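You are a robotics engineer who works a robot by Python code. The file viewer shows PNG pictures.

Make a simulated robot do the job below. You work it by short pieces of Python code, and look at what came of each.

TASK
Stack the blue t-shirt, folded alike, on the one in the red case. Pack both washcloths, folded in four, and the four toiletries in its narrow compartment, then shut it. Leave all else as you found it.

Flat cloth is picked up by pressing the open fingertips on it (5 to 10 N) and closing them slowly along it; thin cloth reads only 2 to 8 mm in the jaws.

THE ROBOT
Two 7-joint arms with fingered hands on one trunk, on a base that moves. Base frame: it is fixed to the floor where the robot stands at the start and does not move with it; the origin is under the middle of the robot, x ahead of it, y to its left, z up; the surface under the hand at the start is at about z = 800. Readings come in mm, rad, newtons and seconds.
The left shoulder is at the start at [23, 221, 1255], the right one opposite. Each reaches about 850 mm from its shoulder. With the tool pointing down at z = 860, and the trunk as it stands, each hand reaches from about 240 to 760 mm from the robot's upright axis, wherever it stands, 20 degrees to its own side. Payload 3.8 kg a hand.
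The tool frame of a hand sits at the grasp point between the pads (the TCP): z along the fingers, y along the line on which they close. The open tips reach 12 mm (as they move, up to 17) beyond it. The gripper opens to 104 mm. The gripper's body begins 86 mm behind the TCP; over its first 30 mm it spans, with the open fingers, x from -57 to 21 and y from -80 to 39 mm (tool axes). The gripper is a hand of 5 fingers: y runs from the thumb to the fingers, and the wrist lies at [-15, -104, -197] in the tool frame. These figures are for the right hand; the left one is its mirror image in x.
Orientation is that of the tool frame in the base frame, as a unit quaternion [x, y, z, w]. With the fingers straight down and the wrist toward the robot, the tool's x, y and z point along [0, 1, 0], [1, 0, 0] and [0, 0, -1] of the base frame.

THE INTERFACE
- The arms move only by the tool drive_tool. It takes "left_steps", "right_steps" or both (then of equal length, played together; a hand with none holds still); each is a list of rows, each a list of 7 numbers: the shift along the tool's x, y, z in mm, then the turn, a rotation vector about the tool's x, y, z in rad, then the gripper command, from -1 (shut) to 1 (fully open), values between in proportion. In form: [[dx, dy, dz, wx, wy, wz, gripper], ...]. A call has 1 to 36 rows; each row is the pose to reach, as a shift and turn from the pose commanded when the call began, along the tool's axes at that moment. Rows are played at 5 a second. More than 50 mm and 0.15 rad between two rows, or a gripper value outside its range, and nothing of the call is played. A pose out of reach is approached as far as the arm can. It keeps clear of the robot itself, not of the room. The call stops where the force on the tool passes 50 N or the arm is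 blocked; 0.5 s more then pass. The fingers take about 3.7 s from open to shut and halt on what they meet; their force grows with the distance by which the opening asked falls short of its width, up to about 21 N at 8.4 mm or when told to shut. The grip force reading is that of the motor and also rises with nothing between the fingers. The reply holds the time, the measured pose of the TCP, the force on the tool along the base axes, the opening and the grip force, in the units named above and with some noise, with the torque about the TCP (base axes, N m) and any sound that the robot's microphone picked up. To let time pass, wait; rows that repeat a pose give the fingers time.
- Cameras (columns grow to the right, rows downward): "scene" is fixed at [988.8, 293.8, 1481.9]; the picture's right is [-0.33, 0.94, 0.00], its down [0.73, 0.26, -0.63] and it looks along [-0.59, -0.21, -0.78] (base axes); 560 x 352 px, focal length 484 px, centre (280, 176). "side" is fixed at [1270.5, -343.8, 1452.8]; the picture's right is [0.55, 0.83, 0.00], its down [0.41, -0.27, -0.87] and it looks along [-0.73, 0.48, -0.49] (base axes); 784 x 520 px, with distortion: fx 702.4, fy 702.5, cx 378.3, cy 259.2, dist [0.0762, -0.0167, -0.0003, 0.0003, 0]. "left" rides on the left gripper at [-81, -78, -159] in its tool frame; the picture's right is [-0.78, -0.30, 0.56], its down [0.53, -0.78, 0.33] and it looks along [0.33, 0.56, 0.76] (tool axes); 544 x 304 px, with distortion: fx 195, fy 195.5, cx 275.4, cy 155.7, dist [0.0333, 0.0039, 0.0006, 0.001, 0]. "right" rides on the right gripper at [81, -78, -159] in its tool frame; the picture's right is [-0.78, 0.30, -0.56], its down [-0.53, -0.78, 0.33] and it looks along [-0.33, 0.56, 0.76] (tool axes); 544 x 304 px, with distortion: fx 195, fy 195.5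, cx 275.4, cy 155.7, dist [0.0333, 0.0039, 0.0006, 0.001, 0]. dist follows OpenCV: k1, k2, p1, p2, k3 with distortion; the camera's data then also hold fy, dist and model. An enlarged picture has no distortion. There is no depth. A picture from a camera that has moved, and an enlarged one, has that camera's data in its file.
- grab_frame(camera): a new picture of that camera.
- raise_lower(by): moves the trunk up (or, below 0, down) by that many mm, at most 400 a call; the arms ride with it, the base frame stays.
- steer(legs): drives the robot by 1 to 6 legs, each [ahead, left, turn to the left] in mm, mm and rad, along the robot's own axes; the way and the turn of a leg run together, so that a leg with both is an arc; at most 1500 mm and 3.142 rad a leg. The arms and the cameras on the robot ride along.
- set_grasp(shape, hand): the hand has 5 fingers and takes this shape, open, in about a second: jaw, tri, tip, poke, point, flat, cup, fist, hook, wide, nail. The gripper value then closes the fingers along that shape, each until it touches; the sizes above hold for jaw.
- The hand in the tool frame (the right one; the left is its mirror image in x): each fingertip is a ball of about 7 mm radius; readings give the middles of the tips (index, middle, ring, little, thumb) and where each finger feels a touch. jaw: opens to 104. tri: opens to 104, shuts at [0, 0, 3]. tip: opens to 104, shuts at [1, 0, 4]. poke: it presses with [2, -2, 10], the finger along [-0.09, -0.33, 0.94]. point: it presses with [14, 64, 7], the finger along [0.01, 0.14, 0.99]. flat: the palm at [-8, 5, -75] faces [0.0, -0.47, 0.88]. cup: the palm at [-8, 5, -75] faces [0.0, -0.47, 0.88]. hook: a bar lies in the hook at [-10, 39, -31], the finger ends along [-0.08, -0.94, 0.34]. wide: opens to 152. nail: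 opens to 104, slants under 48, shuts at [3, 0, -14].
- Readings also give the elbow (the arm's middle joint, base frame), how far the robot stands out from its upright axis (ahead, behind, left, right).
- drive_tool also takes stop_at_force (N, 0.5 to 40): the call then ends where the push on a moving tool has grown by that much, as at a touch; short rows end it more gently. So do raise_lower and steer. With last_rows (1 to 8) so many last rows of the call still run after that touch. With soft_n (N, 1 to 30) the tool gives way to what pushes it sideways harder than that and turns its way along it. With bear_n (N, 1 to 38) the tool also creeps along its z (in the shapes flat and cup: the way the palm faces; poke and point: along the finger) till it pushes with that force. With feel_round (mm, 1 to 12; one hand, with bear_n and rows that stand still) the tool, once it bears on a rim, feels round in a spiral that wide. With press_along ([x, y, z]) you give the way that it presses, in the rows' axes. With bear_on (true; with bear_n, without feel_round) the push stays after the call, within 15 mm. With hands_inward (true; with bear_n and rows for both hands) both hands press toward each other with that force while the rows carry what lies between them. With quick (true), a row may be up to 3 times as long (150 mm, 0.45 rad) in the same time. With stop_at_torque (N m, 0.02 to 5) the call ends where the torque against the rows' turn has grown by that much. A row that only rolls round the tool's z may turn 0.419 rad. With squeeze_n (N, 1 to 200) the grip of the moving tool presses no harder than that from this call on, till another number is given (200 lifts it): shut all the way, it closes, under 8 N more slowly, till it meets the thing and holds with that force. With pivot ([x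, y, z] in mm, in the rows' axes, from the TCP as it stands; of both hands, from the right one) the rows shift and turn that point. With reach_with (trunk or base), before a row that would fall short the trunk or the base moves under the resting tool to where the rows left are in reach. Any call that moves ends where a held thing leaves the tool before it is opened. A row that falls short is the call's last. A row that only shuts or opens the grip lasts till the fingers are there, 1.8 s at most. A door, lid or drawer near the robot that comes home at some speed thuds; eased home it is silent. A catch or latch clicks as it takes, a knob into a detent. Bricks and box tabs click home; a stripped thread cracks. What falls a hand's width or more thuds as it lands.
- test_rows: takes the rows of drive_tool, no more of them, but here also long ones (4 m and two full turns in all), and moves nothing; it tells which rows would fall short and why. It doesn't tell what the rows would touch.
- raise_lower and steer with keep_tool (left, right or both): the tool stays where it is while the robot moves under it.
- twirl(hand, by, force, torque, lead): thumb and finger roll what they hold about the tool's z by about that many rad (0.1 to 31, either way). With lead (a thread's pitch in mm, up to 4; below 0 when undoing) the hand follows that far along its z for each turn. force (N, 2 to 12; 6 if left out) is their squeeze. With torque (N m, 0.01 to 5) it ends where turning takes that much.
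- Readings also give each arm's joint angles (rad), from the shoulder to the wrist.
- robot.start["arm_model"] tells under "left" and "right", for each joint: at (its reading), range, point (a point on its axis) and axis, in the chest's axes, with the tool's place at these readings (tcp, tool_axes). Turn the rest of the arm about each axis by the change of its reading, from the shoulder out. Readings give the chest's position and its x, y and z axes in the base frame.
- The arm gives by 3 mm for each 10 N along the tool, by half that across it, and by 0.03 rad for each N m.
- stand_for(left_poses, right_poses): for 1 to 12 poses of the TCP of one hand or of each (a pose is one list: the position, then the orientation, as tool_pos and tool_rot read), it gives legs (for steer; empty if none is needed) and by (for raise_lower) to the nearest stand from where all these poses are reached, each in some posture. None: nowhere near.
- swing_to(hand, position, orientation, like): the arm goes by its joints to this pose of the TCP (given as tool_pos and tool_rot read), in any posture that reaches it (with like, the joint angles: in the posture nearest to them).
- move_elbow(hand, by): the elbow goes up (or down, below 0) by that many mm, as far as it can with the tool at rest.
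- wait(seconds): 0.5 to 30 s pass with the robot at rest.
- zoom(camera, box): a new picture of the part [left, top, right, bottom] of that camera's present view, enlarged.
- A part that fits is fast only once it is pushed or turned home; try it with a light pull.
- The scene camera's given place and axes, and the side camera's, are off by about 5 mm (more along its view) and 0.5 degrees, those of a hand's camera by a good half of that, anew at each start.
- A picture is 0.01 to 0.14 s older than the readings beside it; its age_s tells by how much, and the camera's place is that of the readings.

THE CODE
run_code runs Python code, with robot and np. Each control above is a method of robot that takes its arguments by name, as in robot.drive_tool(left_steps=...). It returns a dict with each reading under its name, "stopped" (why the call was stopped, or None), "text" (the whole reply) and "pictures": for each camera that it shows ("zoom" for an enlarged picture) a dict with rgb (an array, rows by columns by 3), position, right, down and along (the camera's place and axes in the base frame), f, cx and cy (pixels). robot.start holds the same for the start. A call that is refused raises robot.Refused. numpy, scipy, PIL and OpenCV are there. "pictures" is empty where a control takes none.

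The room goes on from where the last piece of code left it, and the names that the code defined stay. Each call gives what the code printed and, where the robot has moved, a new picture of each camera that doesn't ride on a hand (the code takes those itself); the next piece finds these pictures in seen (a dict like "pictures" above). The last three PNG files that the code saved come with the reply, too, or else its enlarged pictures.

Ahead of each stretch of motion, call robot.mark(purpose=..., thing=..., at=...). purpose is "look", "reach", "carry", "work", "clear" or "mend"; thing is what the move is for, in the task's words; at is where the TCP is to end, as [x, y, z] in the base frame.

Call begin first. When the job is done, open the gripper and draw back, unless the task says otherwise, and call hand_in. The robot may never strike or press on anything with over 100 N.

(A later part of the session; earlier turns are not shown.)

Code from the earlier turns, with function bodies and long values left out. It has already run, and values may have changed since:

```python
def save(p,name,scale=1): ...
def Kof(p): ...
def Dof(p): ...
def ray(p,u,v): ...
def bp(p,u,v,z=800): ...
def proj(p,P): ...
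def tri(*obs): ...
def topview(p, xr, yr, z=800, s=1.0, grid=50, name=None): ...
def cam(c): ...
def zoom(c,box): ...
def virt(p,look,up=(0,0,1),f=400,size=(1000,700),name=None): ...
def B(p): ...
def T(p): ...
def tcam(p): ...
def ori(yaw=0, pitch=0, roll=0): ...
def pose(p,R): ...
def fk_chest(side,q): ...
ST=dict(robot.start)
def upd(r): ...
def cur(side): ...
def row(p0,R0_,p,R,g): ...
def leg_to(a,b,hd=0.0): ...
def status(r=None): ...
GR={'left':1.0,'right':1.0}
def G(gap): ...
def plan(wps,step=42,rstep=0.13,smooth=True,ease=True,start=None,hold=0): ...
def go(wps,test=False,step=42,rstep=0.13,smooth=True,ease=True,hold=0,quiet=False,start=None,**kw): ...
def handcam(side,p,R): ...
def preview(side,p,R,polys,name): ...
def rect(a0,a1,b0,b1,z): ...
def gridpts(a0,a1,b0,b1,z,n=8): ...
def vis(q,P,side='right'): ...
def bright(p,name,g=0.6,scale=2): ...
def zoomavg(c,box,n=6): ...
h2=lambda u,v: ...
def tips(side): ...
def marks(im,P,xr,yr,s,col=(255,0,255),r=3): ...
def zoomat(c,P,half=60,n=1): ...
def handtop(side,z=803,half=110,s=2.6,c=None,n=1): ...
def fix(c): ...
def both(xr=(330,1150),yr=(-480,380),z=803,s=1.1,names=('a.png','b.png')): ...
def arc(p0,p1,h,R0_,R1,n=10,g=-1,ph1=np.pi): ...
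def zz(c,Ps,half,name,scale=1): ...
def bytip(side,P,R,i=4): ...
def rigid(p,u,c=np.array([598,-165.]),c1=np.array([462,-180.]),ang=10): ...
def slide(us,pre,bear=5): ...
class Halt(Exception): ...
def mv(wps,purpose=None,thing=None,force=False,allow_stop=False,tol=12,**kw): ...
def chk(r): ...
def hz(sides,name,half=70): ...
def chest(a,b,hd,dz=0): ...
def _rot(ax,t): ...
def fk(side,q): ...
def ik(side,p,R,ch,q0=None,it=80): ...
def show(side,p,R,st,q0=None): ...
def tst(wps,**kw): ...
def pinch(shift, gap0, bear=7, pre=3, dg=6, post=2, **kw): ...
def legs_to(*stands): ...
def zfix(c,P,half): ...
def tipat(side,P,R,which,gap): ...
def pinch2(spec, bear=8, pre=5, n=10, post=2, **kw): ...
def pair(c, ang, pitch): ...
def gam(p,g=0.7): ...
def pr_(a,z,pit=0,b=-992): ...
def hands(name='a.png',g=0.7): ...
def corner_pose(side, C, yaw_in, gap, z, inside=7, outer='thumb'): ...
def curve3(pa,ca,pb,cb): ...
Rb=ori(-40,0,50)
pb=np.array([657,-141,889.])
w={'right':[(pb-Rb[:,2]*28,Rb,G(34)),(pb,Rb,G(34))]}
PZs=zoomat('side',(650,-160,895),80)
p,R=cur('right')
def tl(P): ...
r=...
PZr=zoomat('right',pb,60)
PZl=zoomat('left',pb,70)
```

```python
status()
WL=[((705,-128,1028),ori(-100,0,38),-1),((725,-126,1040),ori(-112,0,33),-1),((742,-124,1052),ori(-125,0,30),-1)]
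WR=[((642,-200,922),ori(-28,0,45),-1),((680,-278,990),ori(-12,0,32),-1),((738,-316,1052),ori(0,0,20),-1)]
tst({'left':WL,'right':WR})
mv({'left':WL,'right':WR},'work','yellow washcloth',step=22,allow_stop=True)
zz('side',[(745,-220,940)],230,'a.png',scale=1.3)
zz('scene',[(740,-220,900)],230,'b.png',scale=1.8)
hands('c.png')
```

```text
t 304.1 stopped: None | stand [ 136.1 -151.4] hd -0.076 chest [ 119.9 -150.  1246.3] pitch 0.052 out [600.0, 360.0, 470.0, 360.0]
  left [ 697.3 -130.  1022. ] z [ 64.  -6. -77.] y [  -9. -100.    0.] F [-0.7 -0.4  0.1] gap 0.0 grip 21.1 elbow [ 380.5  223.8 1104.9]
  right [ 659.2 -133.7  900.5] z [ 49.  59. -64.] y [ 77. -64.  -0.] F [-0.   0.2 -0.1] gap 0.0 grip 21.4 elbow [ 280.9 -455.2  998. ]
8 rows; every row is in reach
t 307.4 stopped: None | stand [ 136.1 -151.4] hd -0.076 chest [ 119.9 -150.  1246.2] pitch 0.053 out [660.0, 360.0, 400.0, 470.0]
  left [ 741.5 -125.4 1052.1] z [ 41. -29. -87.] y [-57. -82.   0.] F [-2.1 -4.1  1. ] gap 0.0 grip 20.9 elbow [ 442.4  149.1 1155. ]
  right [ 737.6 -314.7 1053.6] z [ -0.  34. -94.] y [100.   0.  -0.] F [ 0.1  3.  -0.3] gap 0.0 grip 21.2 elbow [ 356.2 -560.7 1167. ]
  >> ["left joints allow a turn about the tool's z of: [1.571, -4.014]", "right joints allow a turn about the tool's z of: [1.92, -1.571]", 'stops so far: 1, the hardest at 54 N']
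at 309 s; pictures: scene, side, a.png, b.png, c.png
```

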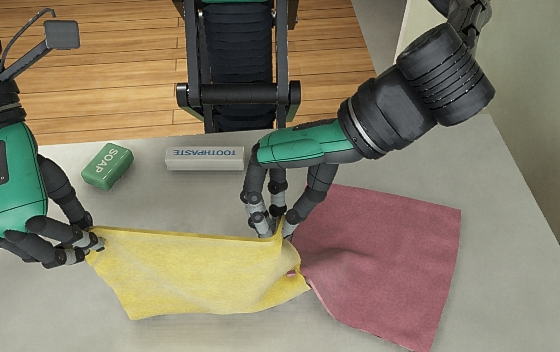

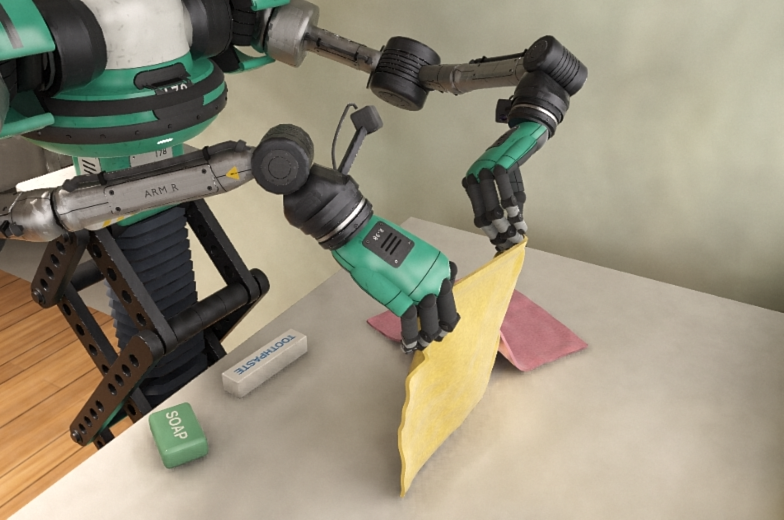

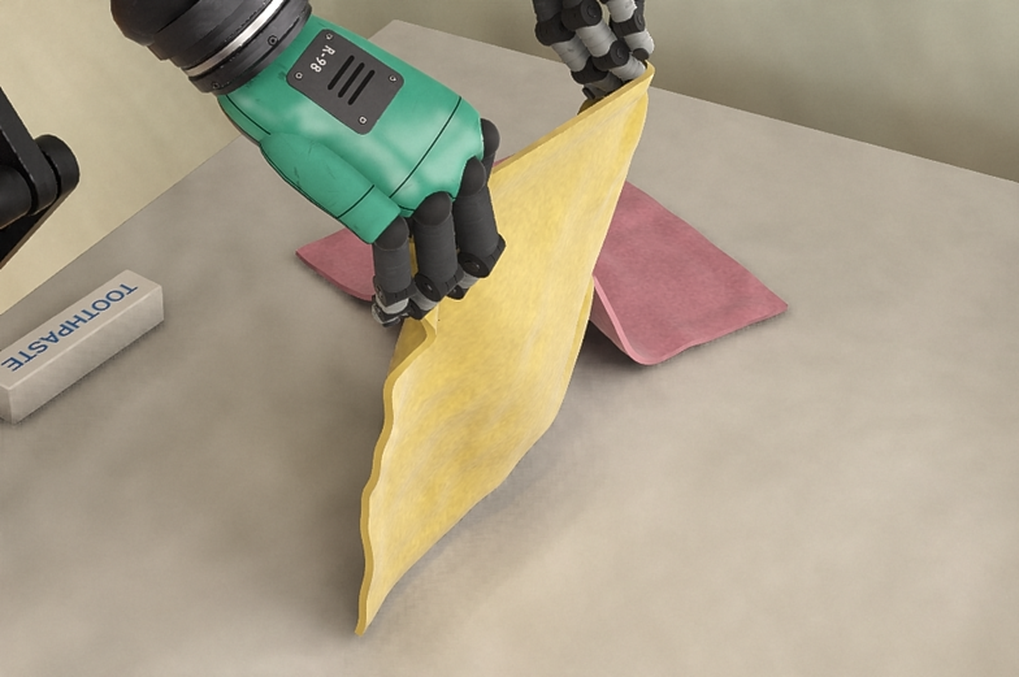

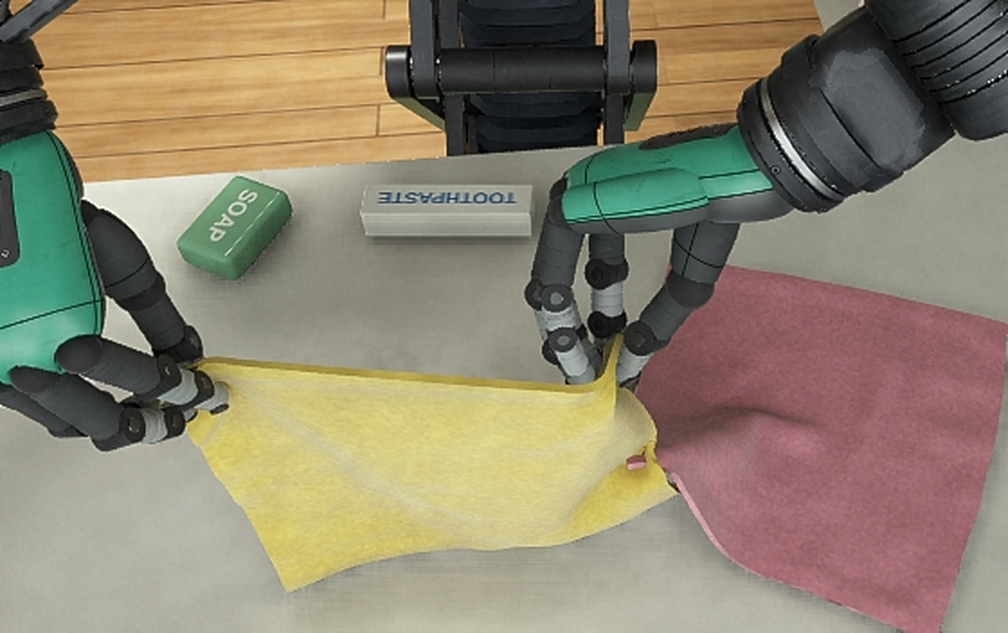

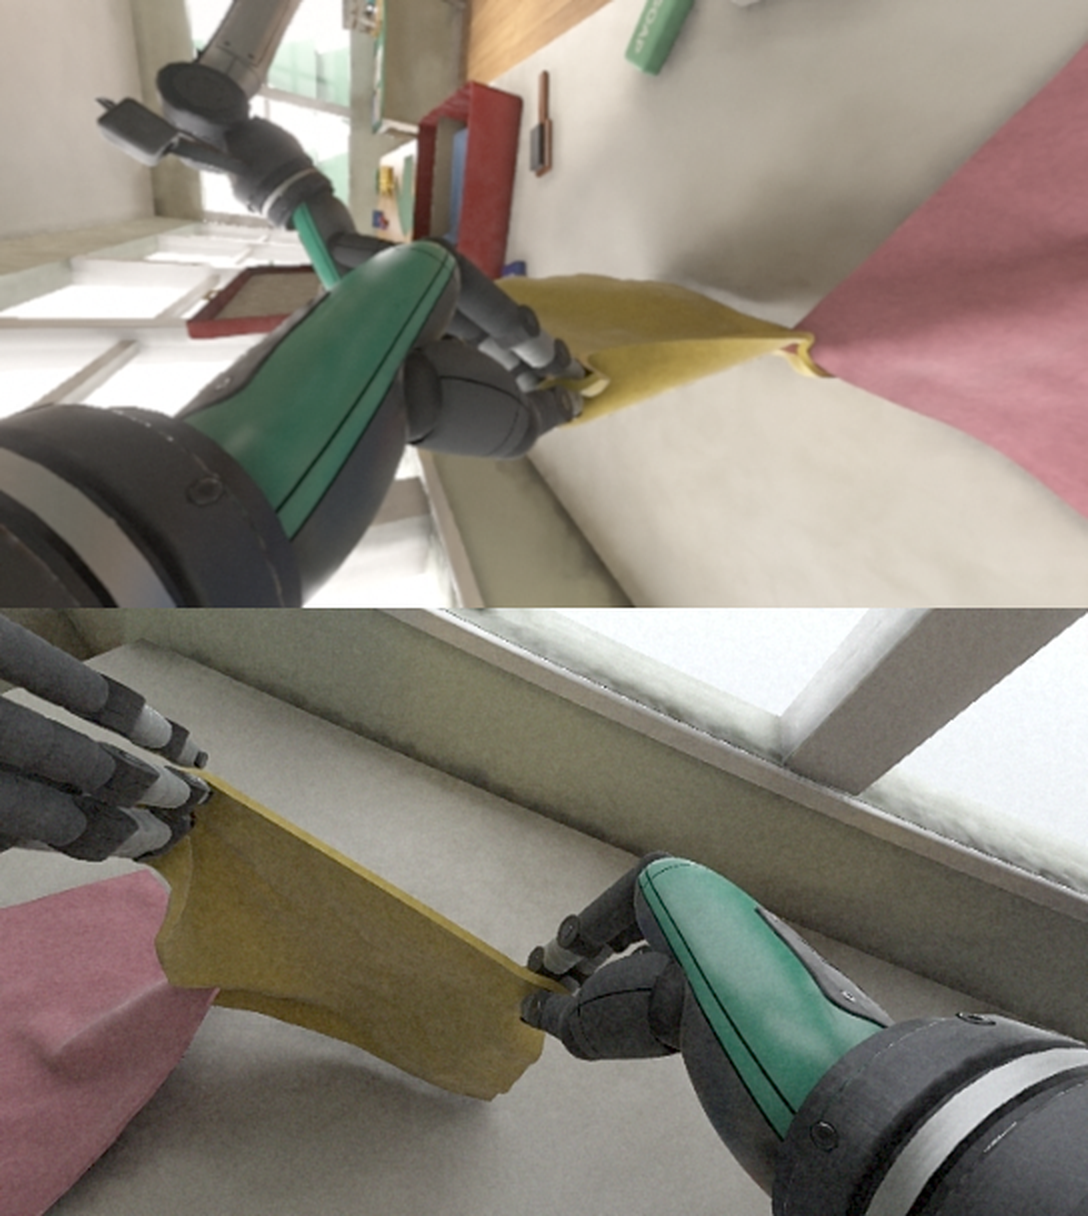

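```python
robot.mark(purpose='carry',thing='yellow washcloth',at=list(map(float,B(np.array([755,-195,1052.])))))
r=robot.steer(legs=legs_to((150,-222,-4.3))); upd(r); status()
assert not ST['stopped']
pl,_=cur('left'); pr,_=cur('right'); bl=pl[1]; br=bl-183
path=[(790,1056,-125,34),(770,1046,-127,31),(700,985,-135,22),(645,935,-140,15),(622,924,-140,12)]
WL=[((a+4,bl,z),ori(y,0,ro),-1) for a,z,y,ro in path]
WR=[((a,br,z+2),ori(0,0,20),-1) for a,z,y,ro in path]
tst({'left':WL,'right':WR})
```

```text
t 310.2 stopped: None | stand [ 150.1 -219.8] hd -0.075 chest [ 134.5 -219.9 1246.4] pitch 0.053 out [660.0, 350.0, 400.0, 470.0]
  left [ 756.  -195.7 1052.6] z [ 41. -29. -87.] y [-58. -82.   0.] F [-1.6 -4.4  0.8] gap 0.0 grip 21.1 elbow [ 458.2   77.5 1155.9]
  right [ 751.9 -384.9 1053.2] z [ -0.  34. -94.] y [100.   0.  -0.] F [ 0.2  3.  -0.3] gap 0.0 grip 21.2 elbow [ 369.5 -631.9 1167. ]
8 rows; every row is in reach
at 310 s; pictures: scene, side
```

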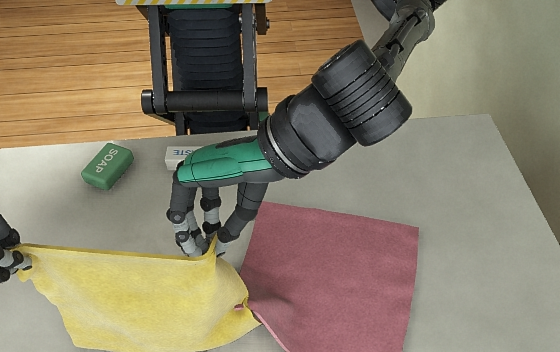

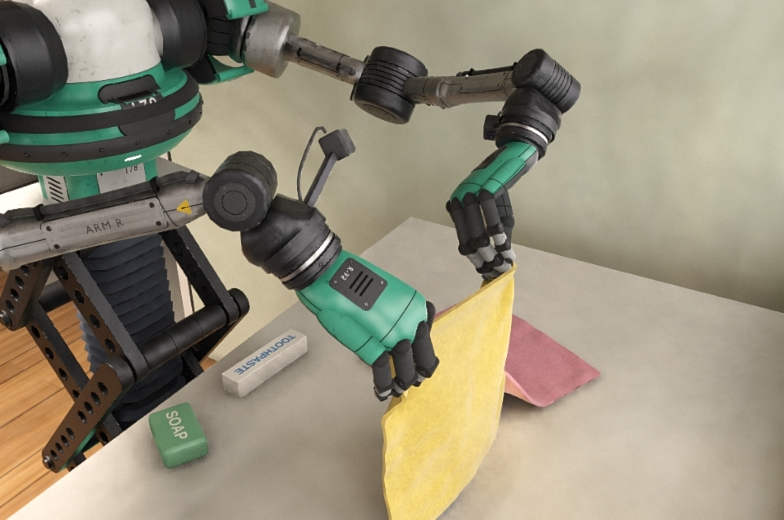

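```python
WR=[((a,bl-185-i*2,z+2),ori(0,0,20),-1) for i,(a,z,y,ro) in enumerate(path)]
mv({'left':WL,'right':WR},'work','yellow washcloth',step=18,allow_stop=True)
both((440,900),(-480,200),803,1.9,names=('a.png','b.png'))
hands('c.png')
```

```text
t 316.5 stopped: None | stand [ 150.  -219.3] hd -0.074 chest [ 134.1 -220.1 1246. ] pitch 0.053 out [590.0, 350.0, 410.0, 540.0]
  left [ 625.1 -195.7  924.7] z [ 14. -16. -98.] y [-77. -64.  -0.] F [-1.8 -1.8  0.9] gap 0.0 grip 20.7 elbow [ 427.7   92.8 1102.1]
  right [ 621.9 -388.4  925.7] z [  0.  34. -94.] y [100.   0.   0.] F [ 0.2  1.7 -0.4] gap 0.0 grip 20.8 elbow [ 273.4 -689.9 1134. ]
  >> ["left joints allow a turn about the tool's z of: [1.571, -3.491]", "right joints allow a turn about the tool's z of: [2.269, -0.524]", 'stops so far: 1, the hardest at 54 N']
at 317 s; pictures: scene, side, a.png, b.png, c.png
```

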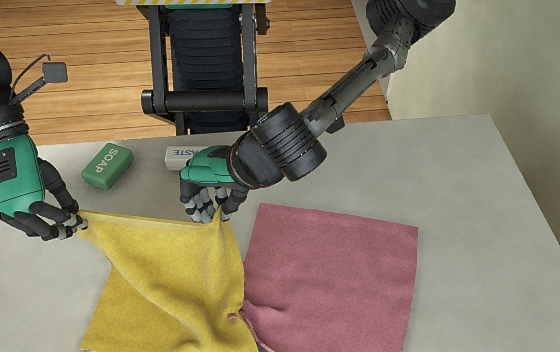

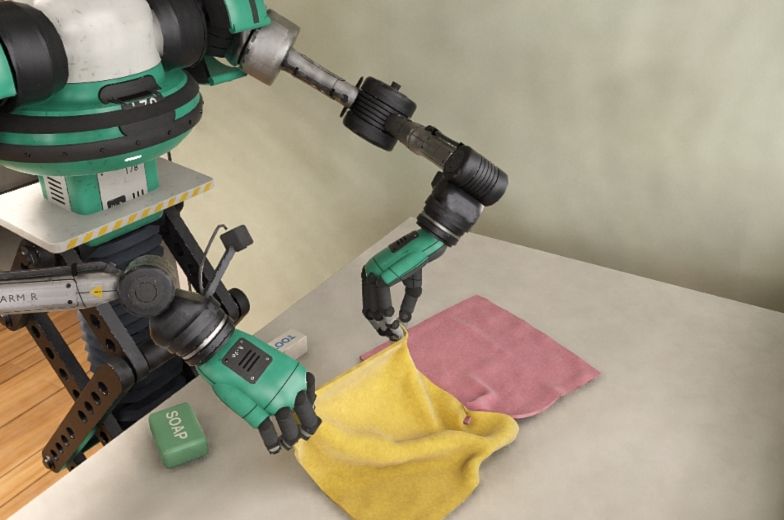

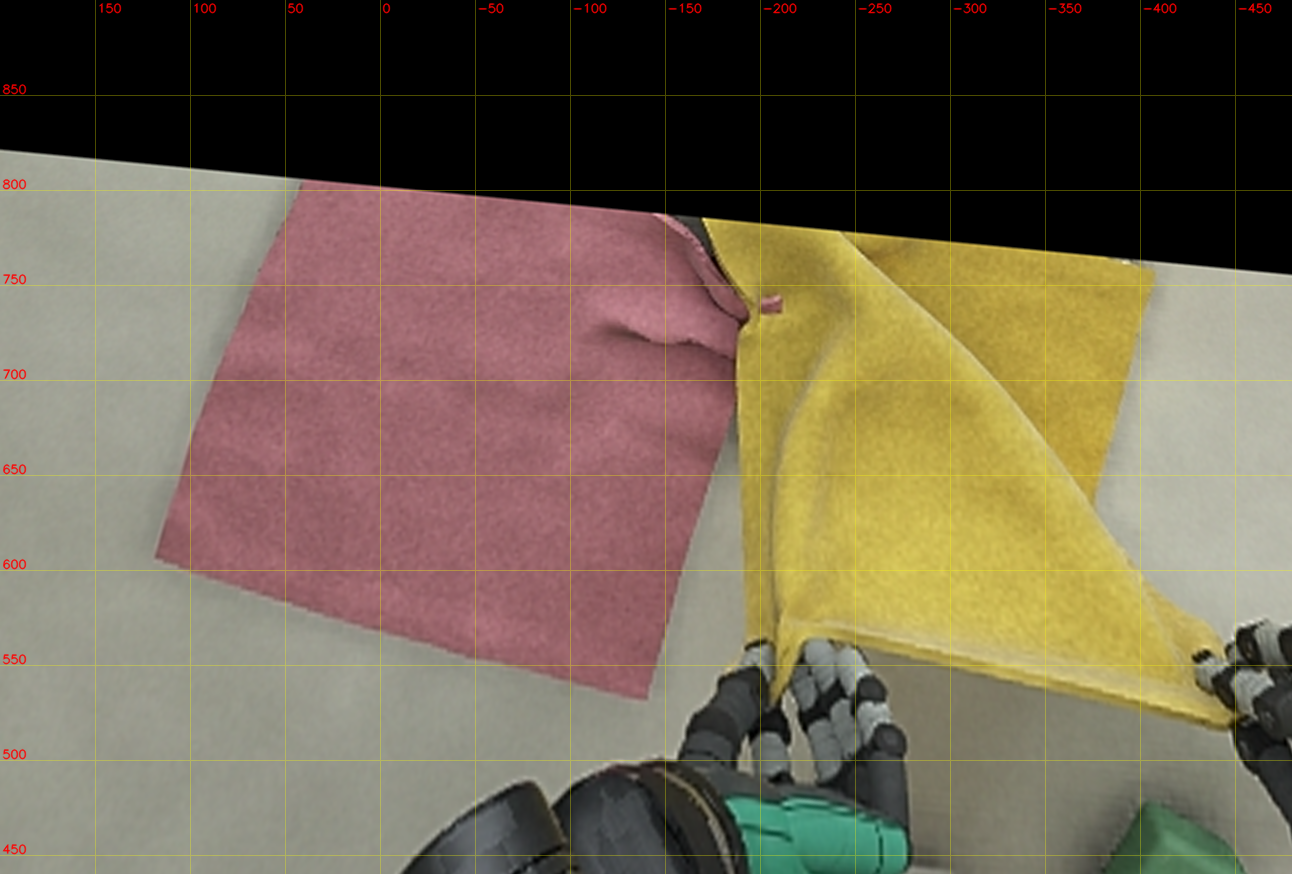

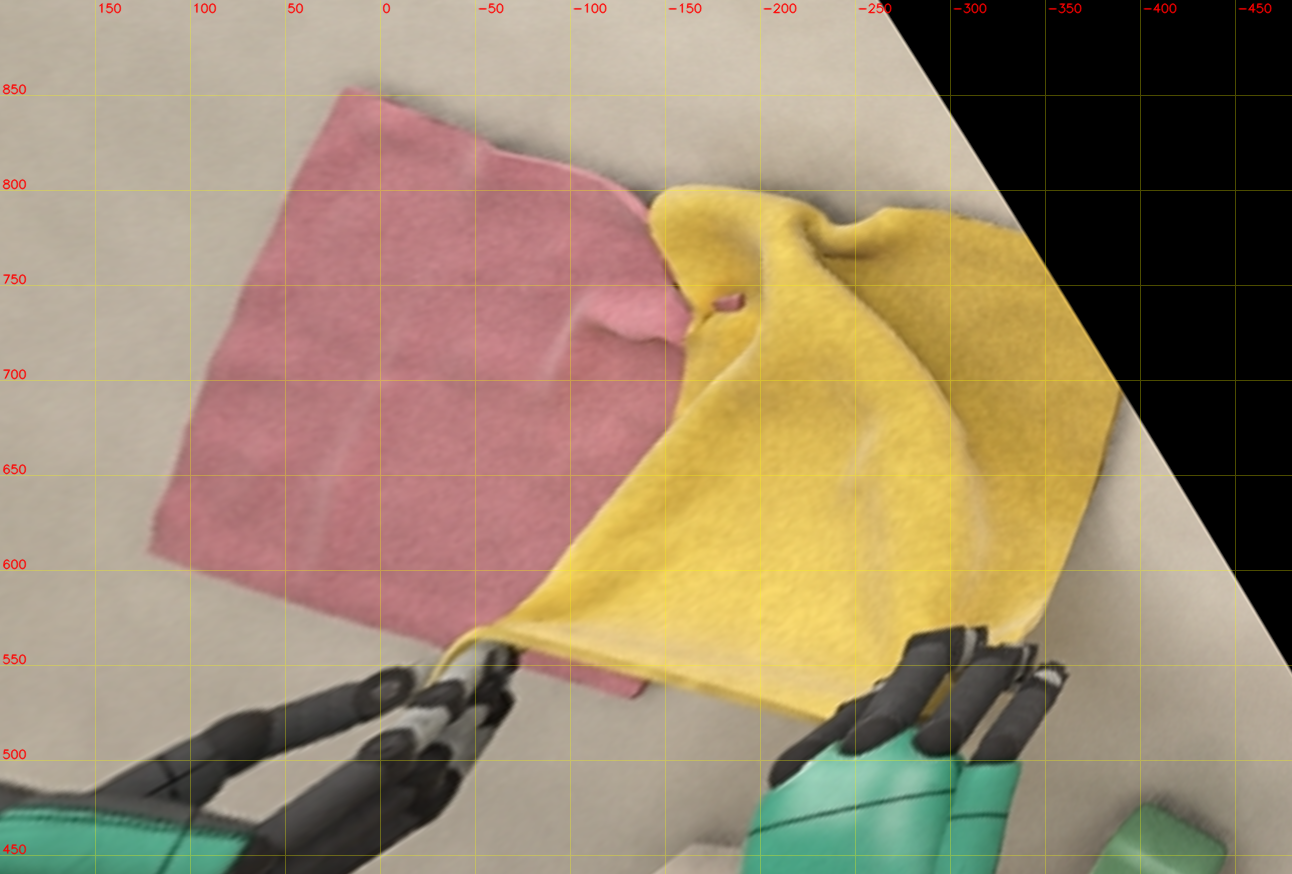

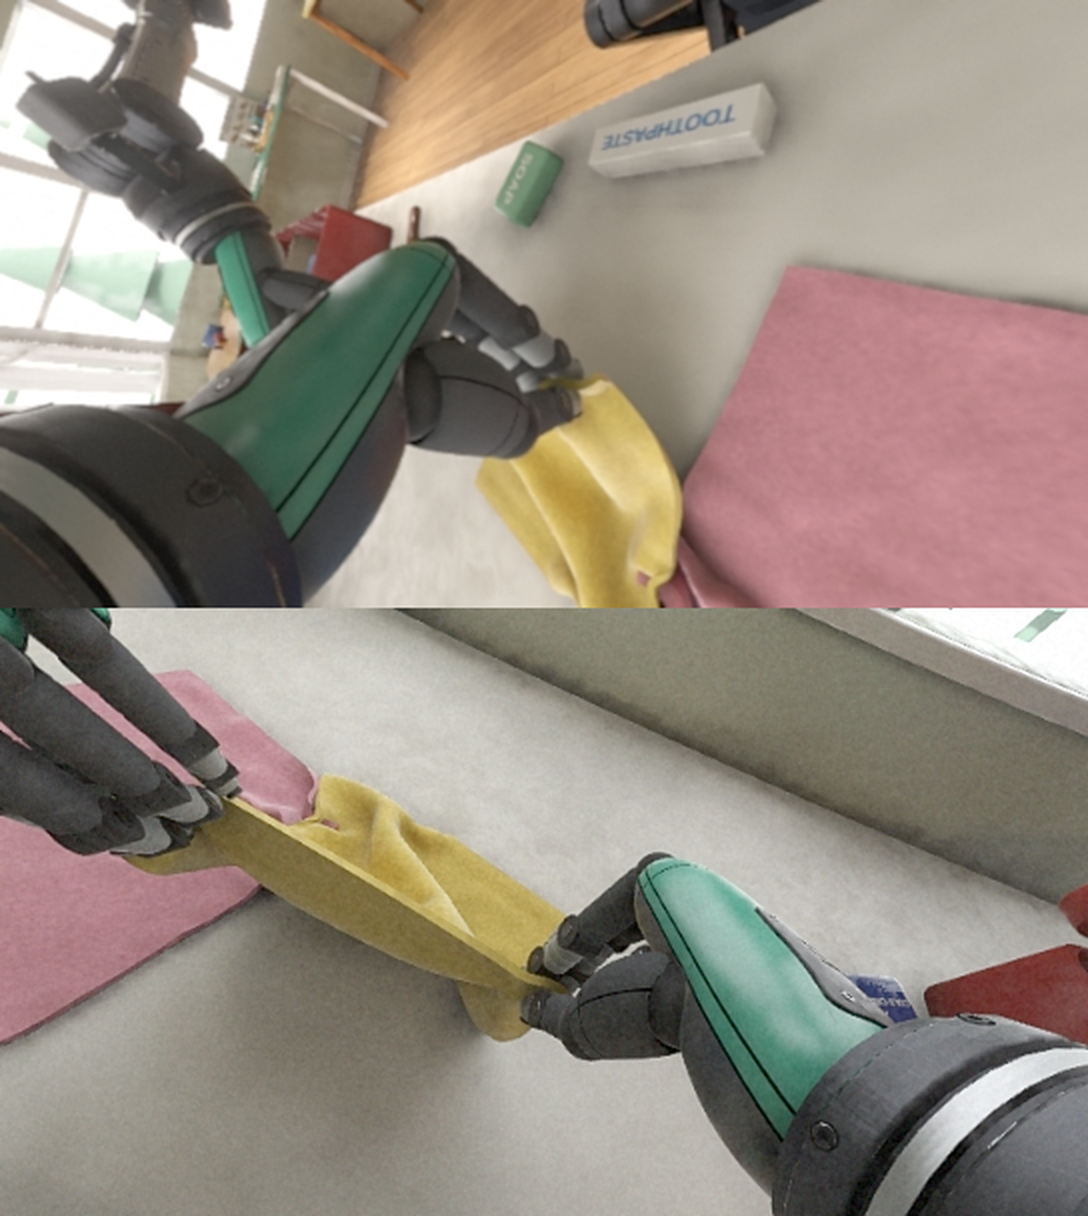

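```python
zz('side',[(770,-185,815)],75,'a.png',scale=1.3)
zz('right',[(770,-185,815)],75,'b.png',scale=2)
zz('scene',[(730,-190,815)],70,'c.png',scale=1.8)
```

```text
at 317 s; pictures: a.png, b.png, c.png
```

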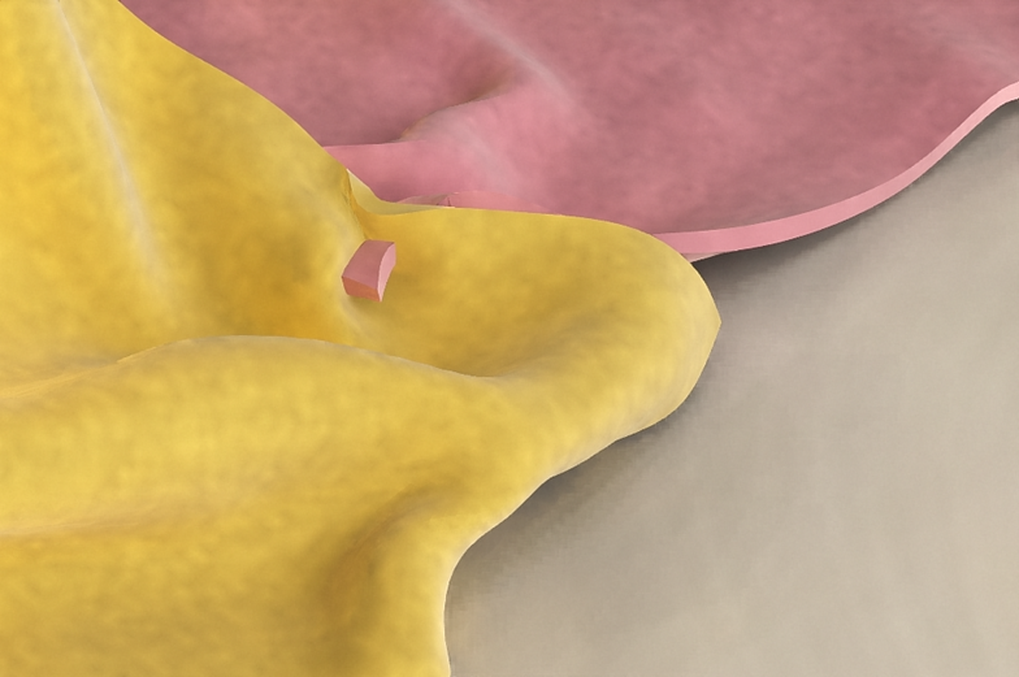

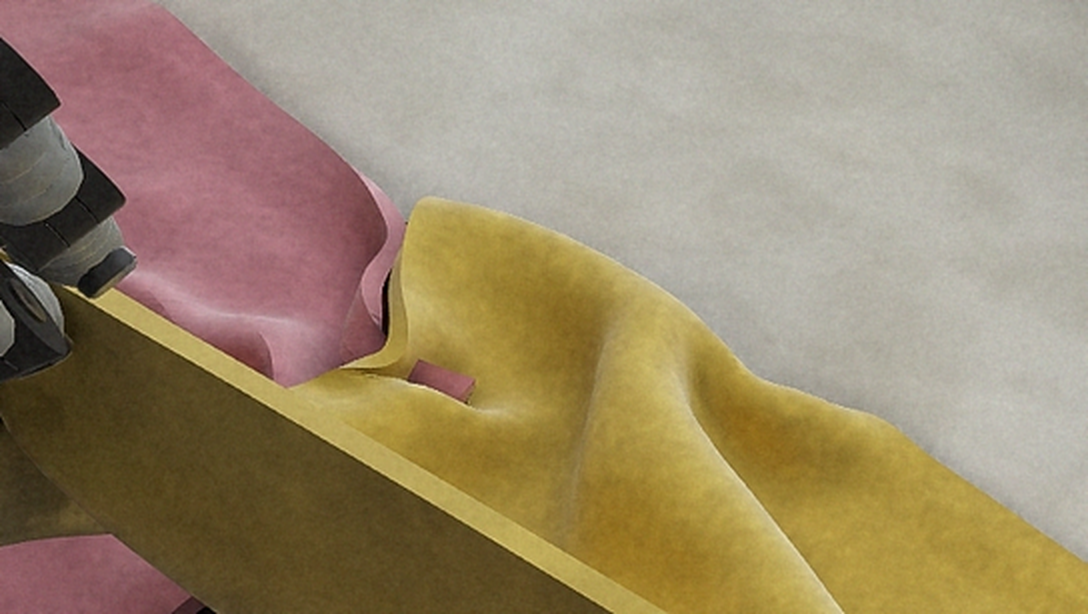

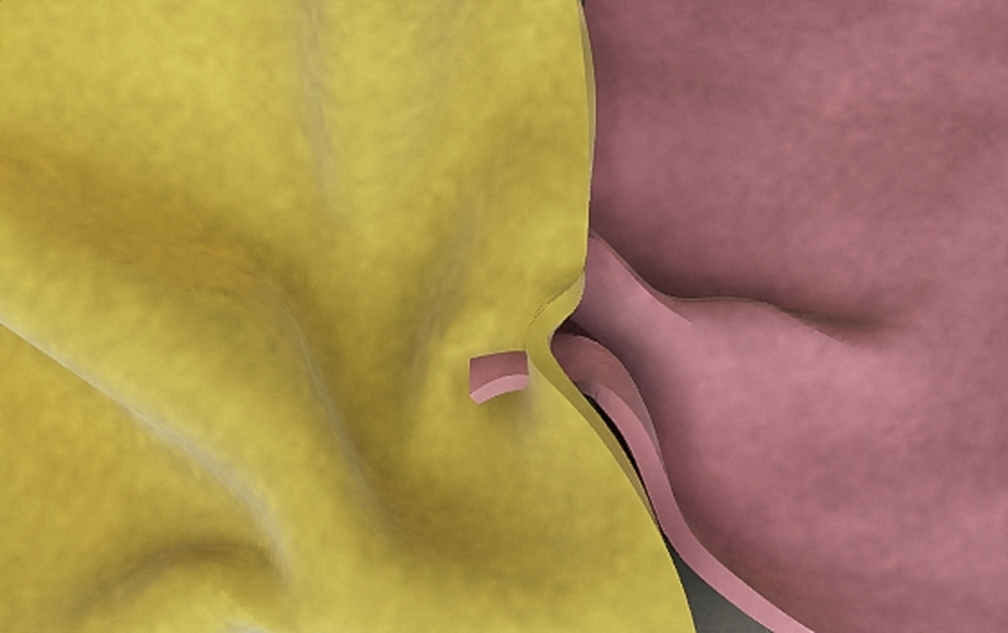

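```python
WL=[((570,-198,922),ori(-142,0,8),-1),((528,-200,908),ori(-145,0,5),-1)]
WR=[((564,-392,922),ori(3,0,18),-1),((520,-396,908),ori(5,0,15),-1)]
mv({'left':WL,'right':WR},'work','yellow washcloth',step=14,allow_stop=True)
both((440,900),(-480,200),803,1.9,names=('a.png','b.png'))
zz('side',[(730,-200,815)],90,'c.png',scale=1.3)
```

```text
t 319.5 stopped: None | stand [ 150.  -219.3] hd -0.074 chest [ 134.3 -220.  1246.5] pitch 0.052 out [520.0, 350.0, 430.0, 560.0]
  left [ 528.4 -200.5  908. ] z [   5.   -7. -100.] y [-82. -57.   0.] F [-1.5 -1.8  1.2] gap 0.0 grip 21.1 elbow [ 406.   117.3 1085.8]
  right [ 519.4 -396.   908.6] z [ -2.  25. -97.] y [100.   9.  -0.] F [ 0.6  1.9 -0.3] gap 0.0 grip 21.4 elbow [ 216.  -718.4 1162.1]
  >> ["left joints allow a turn about the tool's z of: [1.92, -3.491]", "right joints allow a turn about the tool's z of: [1.92, -0.524]", 'stops so far: 1, the hardest at 54 N']
at 320 s; pictures: scene, side, a.png, b.png, c.png
```

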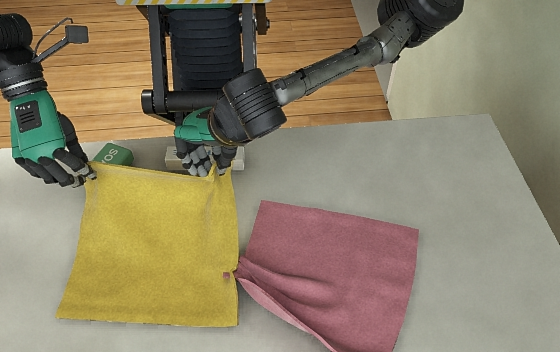

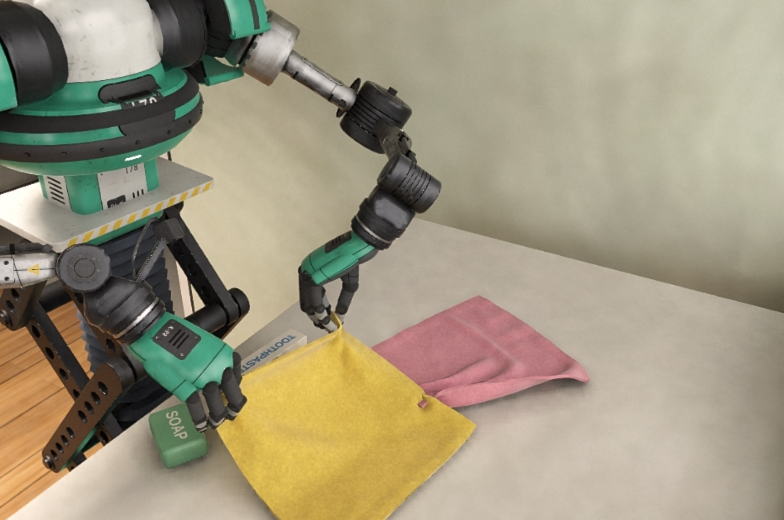

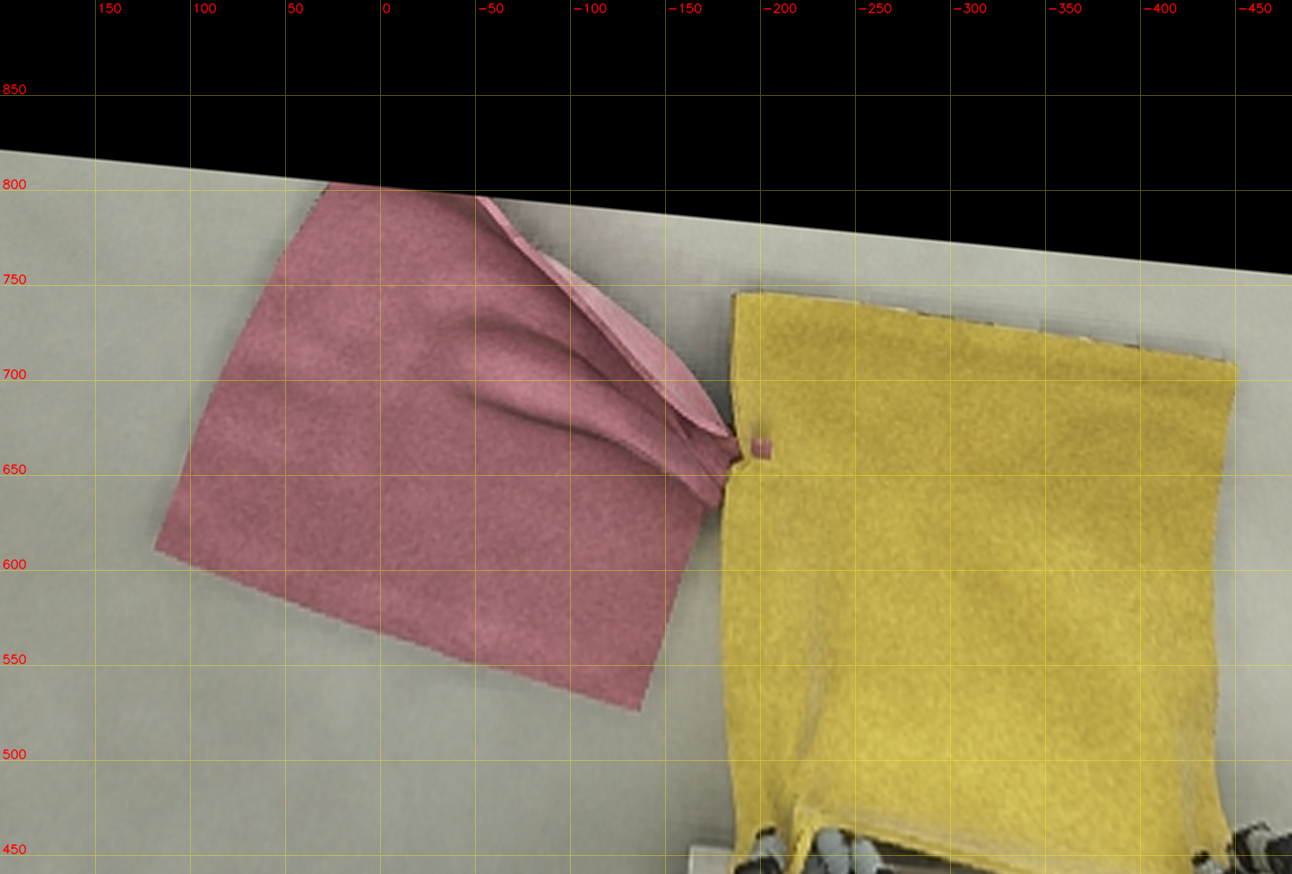

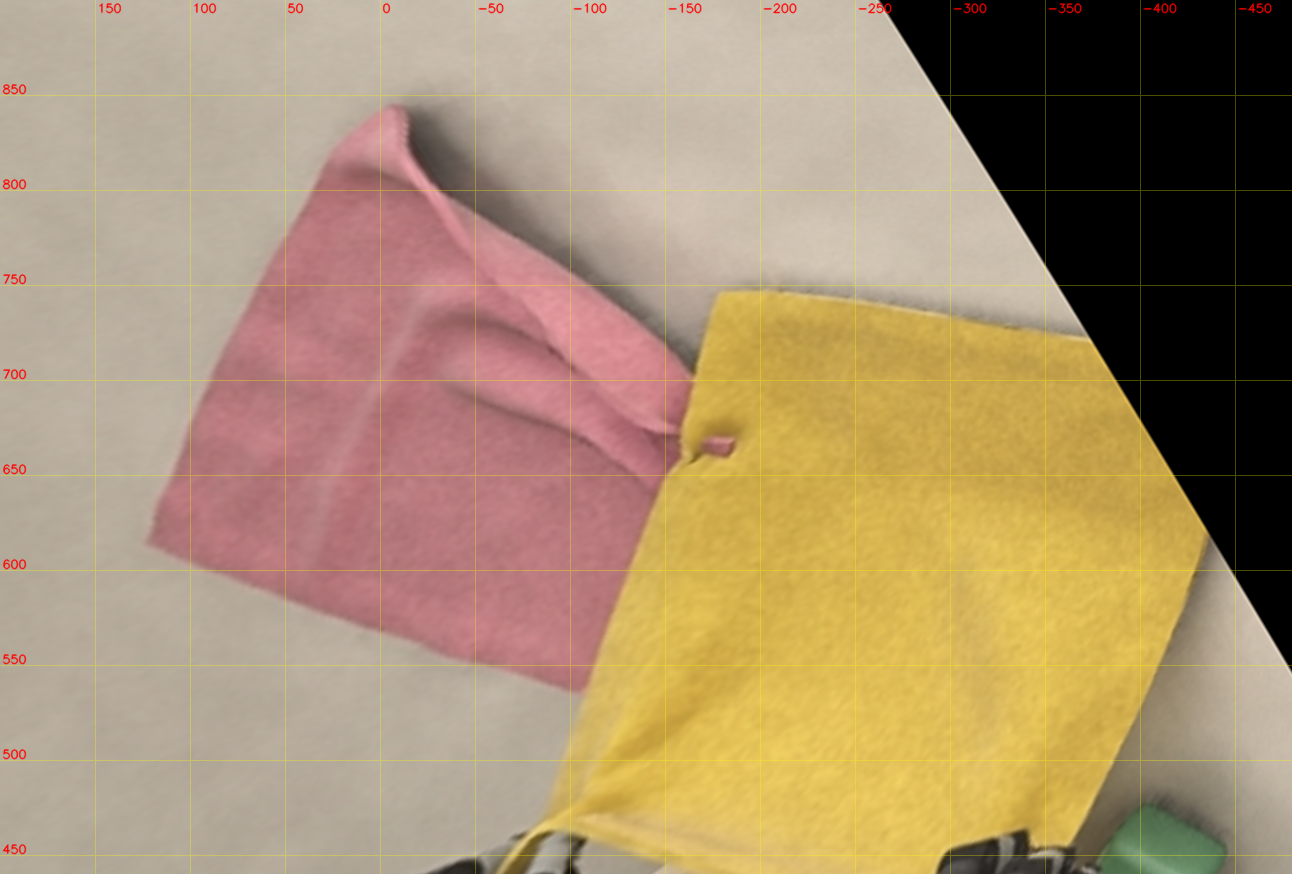

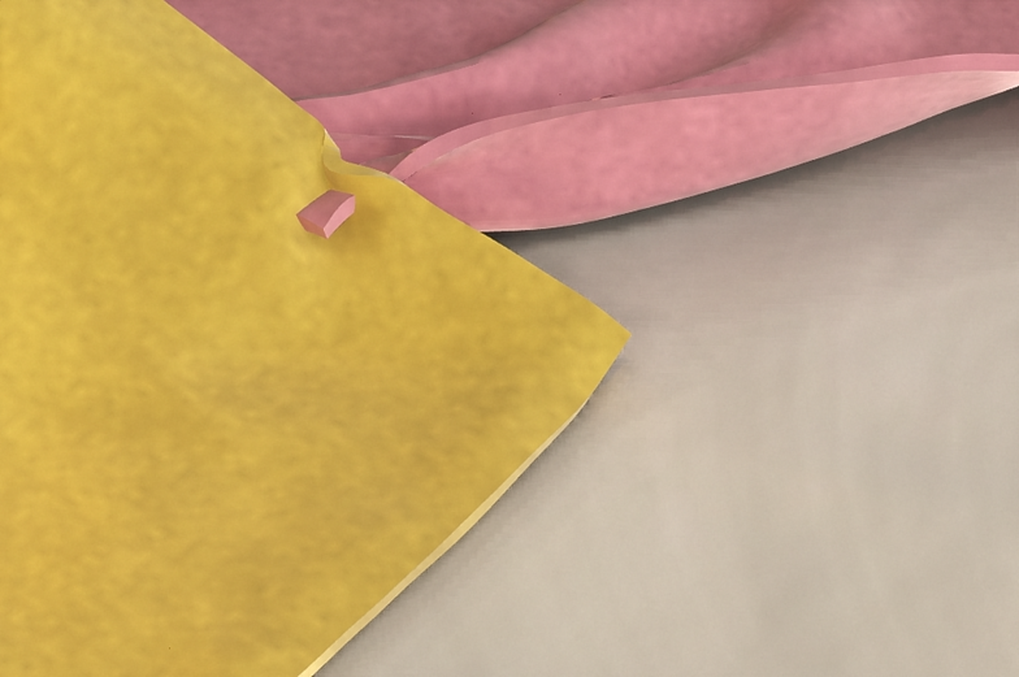

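```python
WL=[((580,-200,910),ori(-140,0,10),-1),((625,-205,898),ori(-135,0,17),-1),((662,-211,868),ori(-132,0,22),-1)]
WR=[((568,-394,912),ori(0,0,15),-1),((613,-398,900),ori(-5,0,13),-1),((650,-403,870),ori(-8,-5,12),-1)]
tst({'left':WL,'right':WR})
mv({'left':WL,'right':WR},'work','yellow washcloth',step=16,allow_stop=True)
both((500,820),(-500,-100),805,3,names=('a.png','b.png'))
hands('c.png')
```

```text
5 rows; every row is in reach
t 322.3 stopped: None | stand [ 150.  -219.3] hd -0.074 chest [ 134.1 -220.  1247.2] pitch 0.052 out [580.0, 350.0, 410.0, 500.0]
  left [ 662.1 -210.5  867.8] z [ 28. -25. -93.] y [-67. -74.  -0.] F [-2.1 -3.   0.9] gap 0.0 grip 20.9 elbow [ 412.5   86.8 1077. ]
  right [ 651.7 -402.7  869.9] z [ -6.  22. -97.] y [ 99. -14.  -9.] F [ 0.2  2.9 -0.3] gap 0.0 grip 20.7 elbow [ 305.5 -656.2 1106. ]
  >> ["left joints allow a turn about the tool's z of: [1.745, -2.618]", "right joints allow a turn about the tool's z of: [2.618, -2.443]", 'stops so far: 1, the hardest at 54 N']
at 322 s; pictures: scene, side, a.png, b.png, c.png
```

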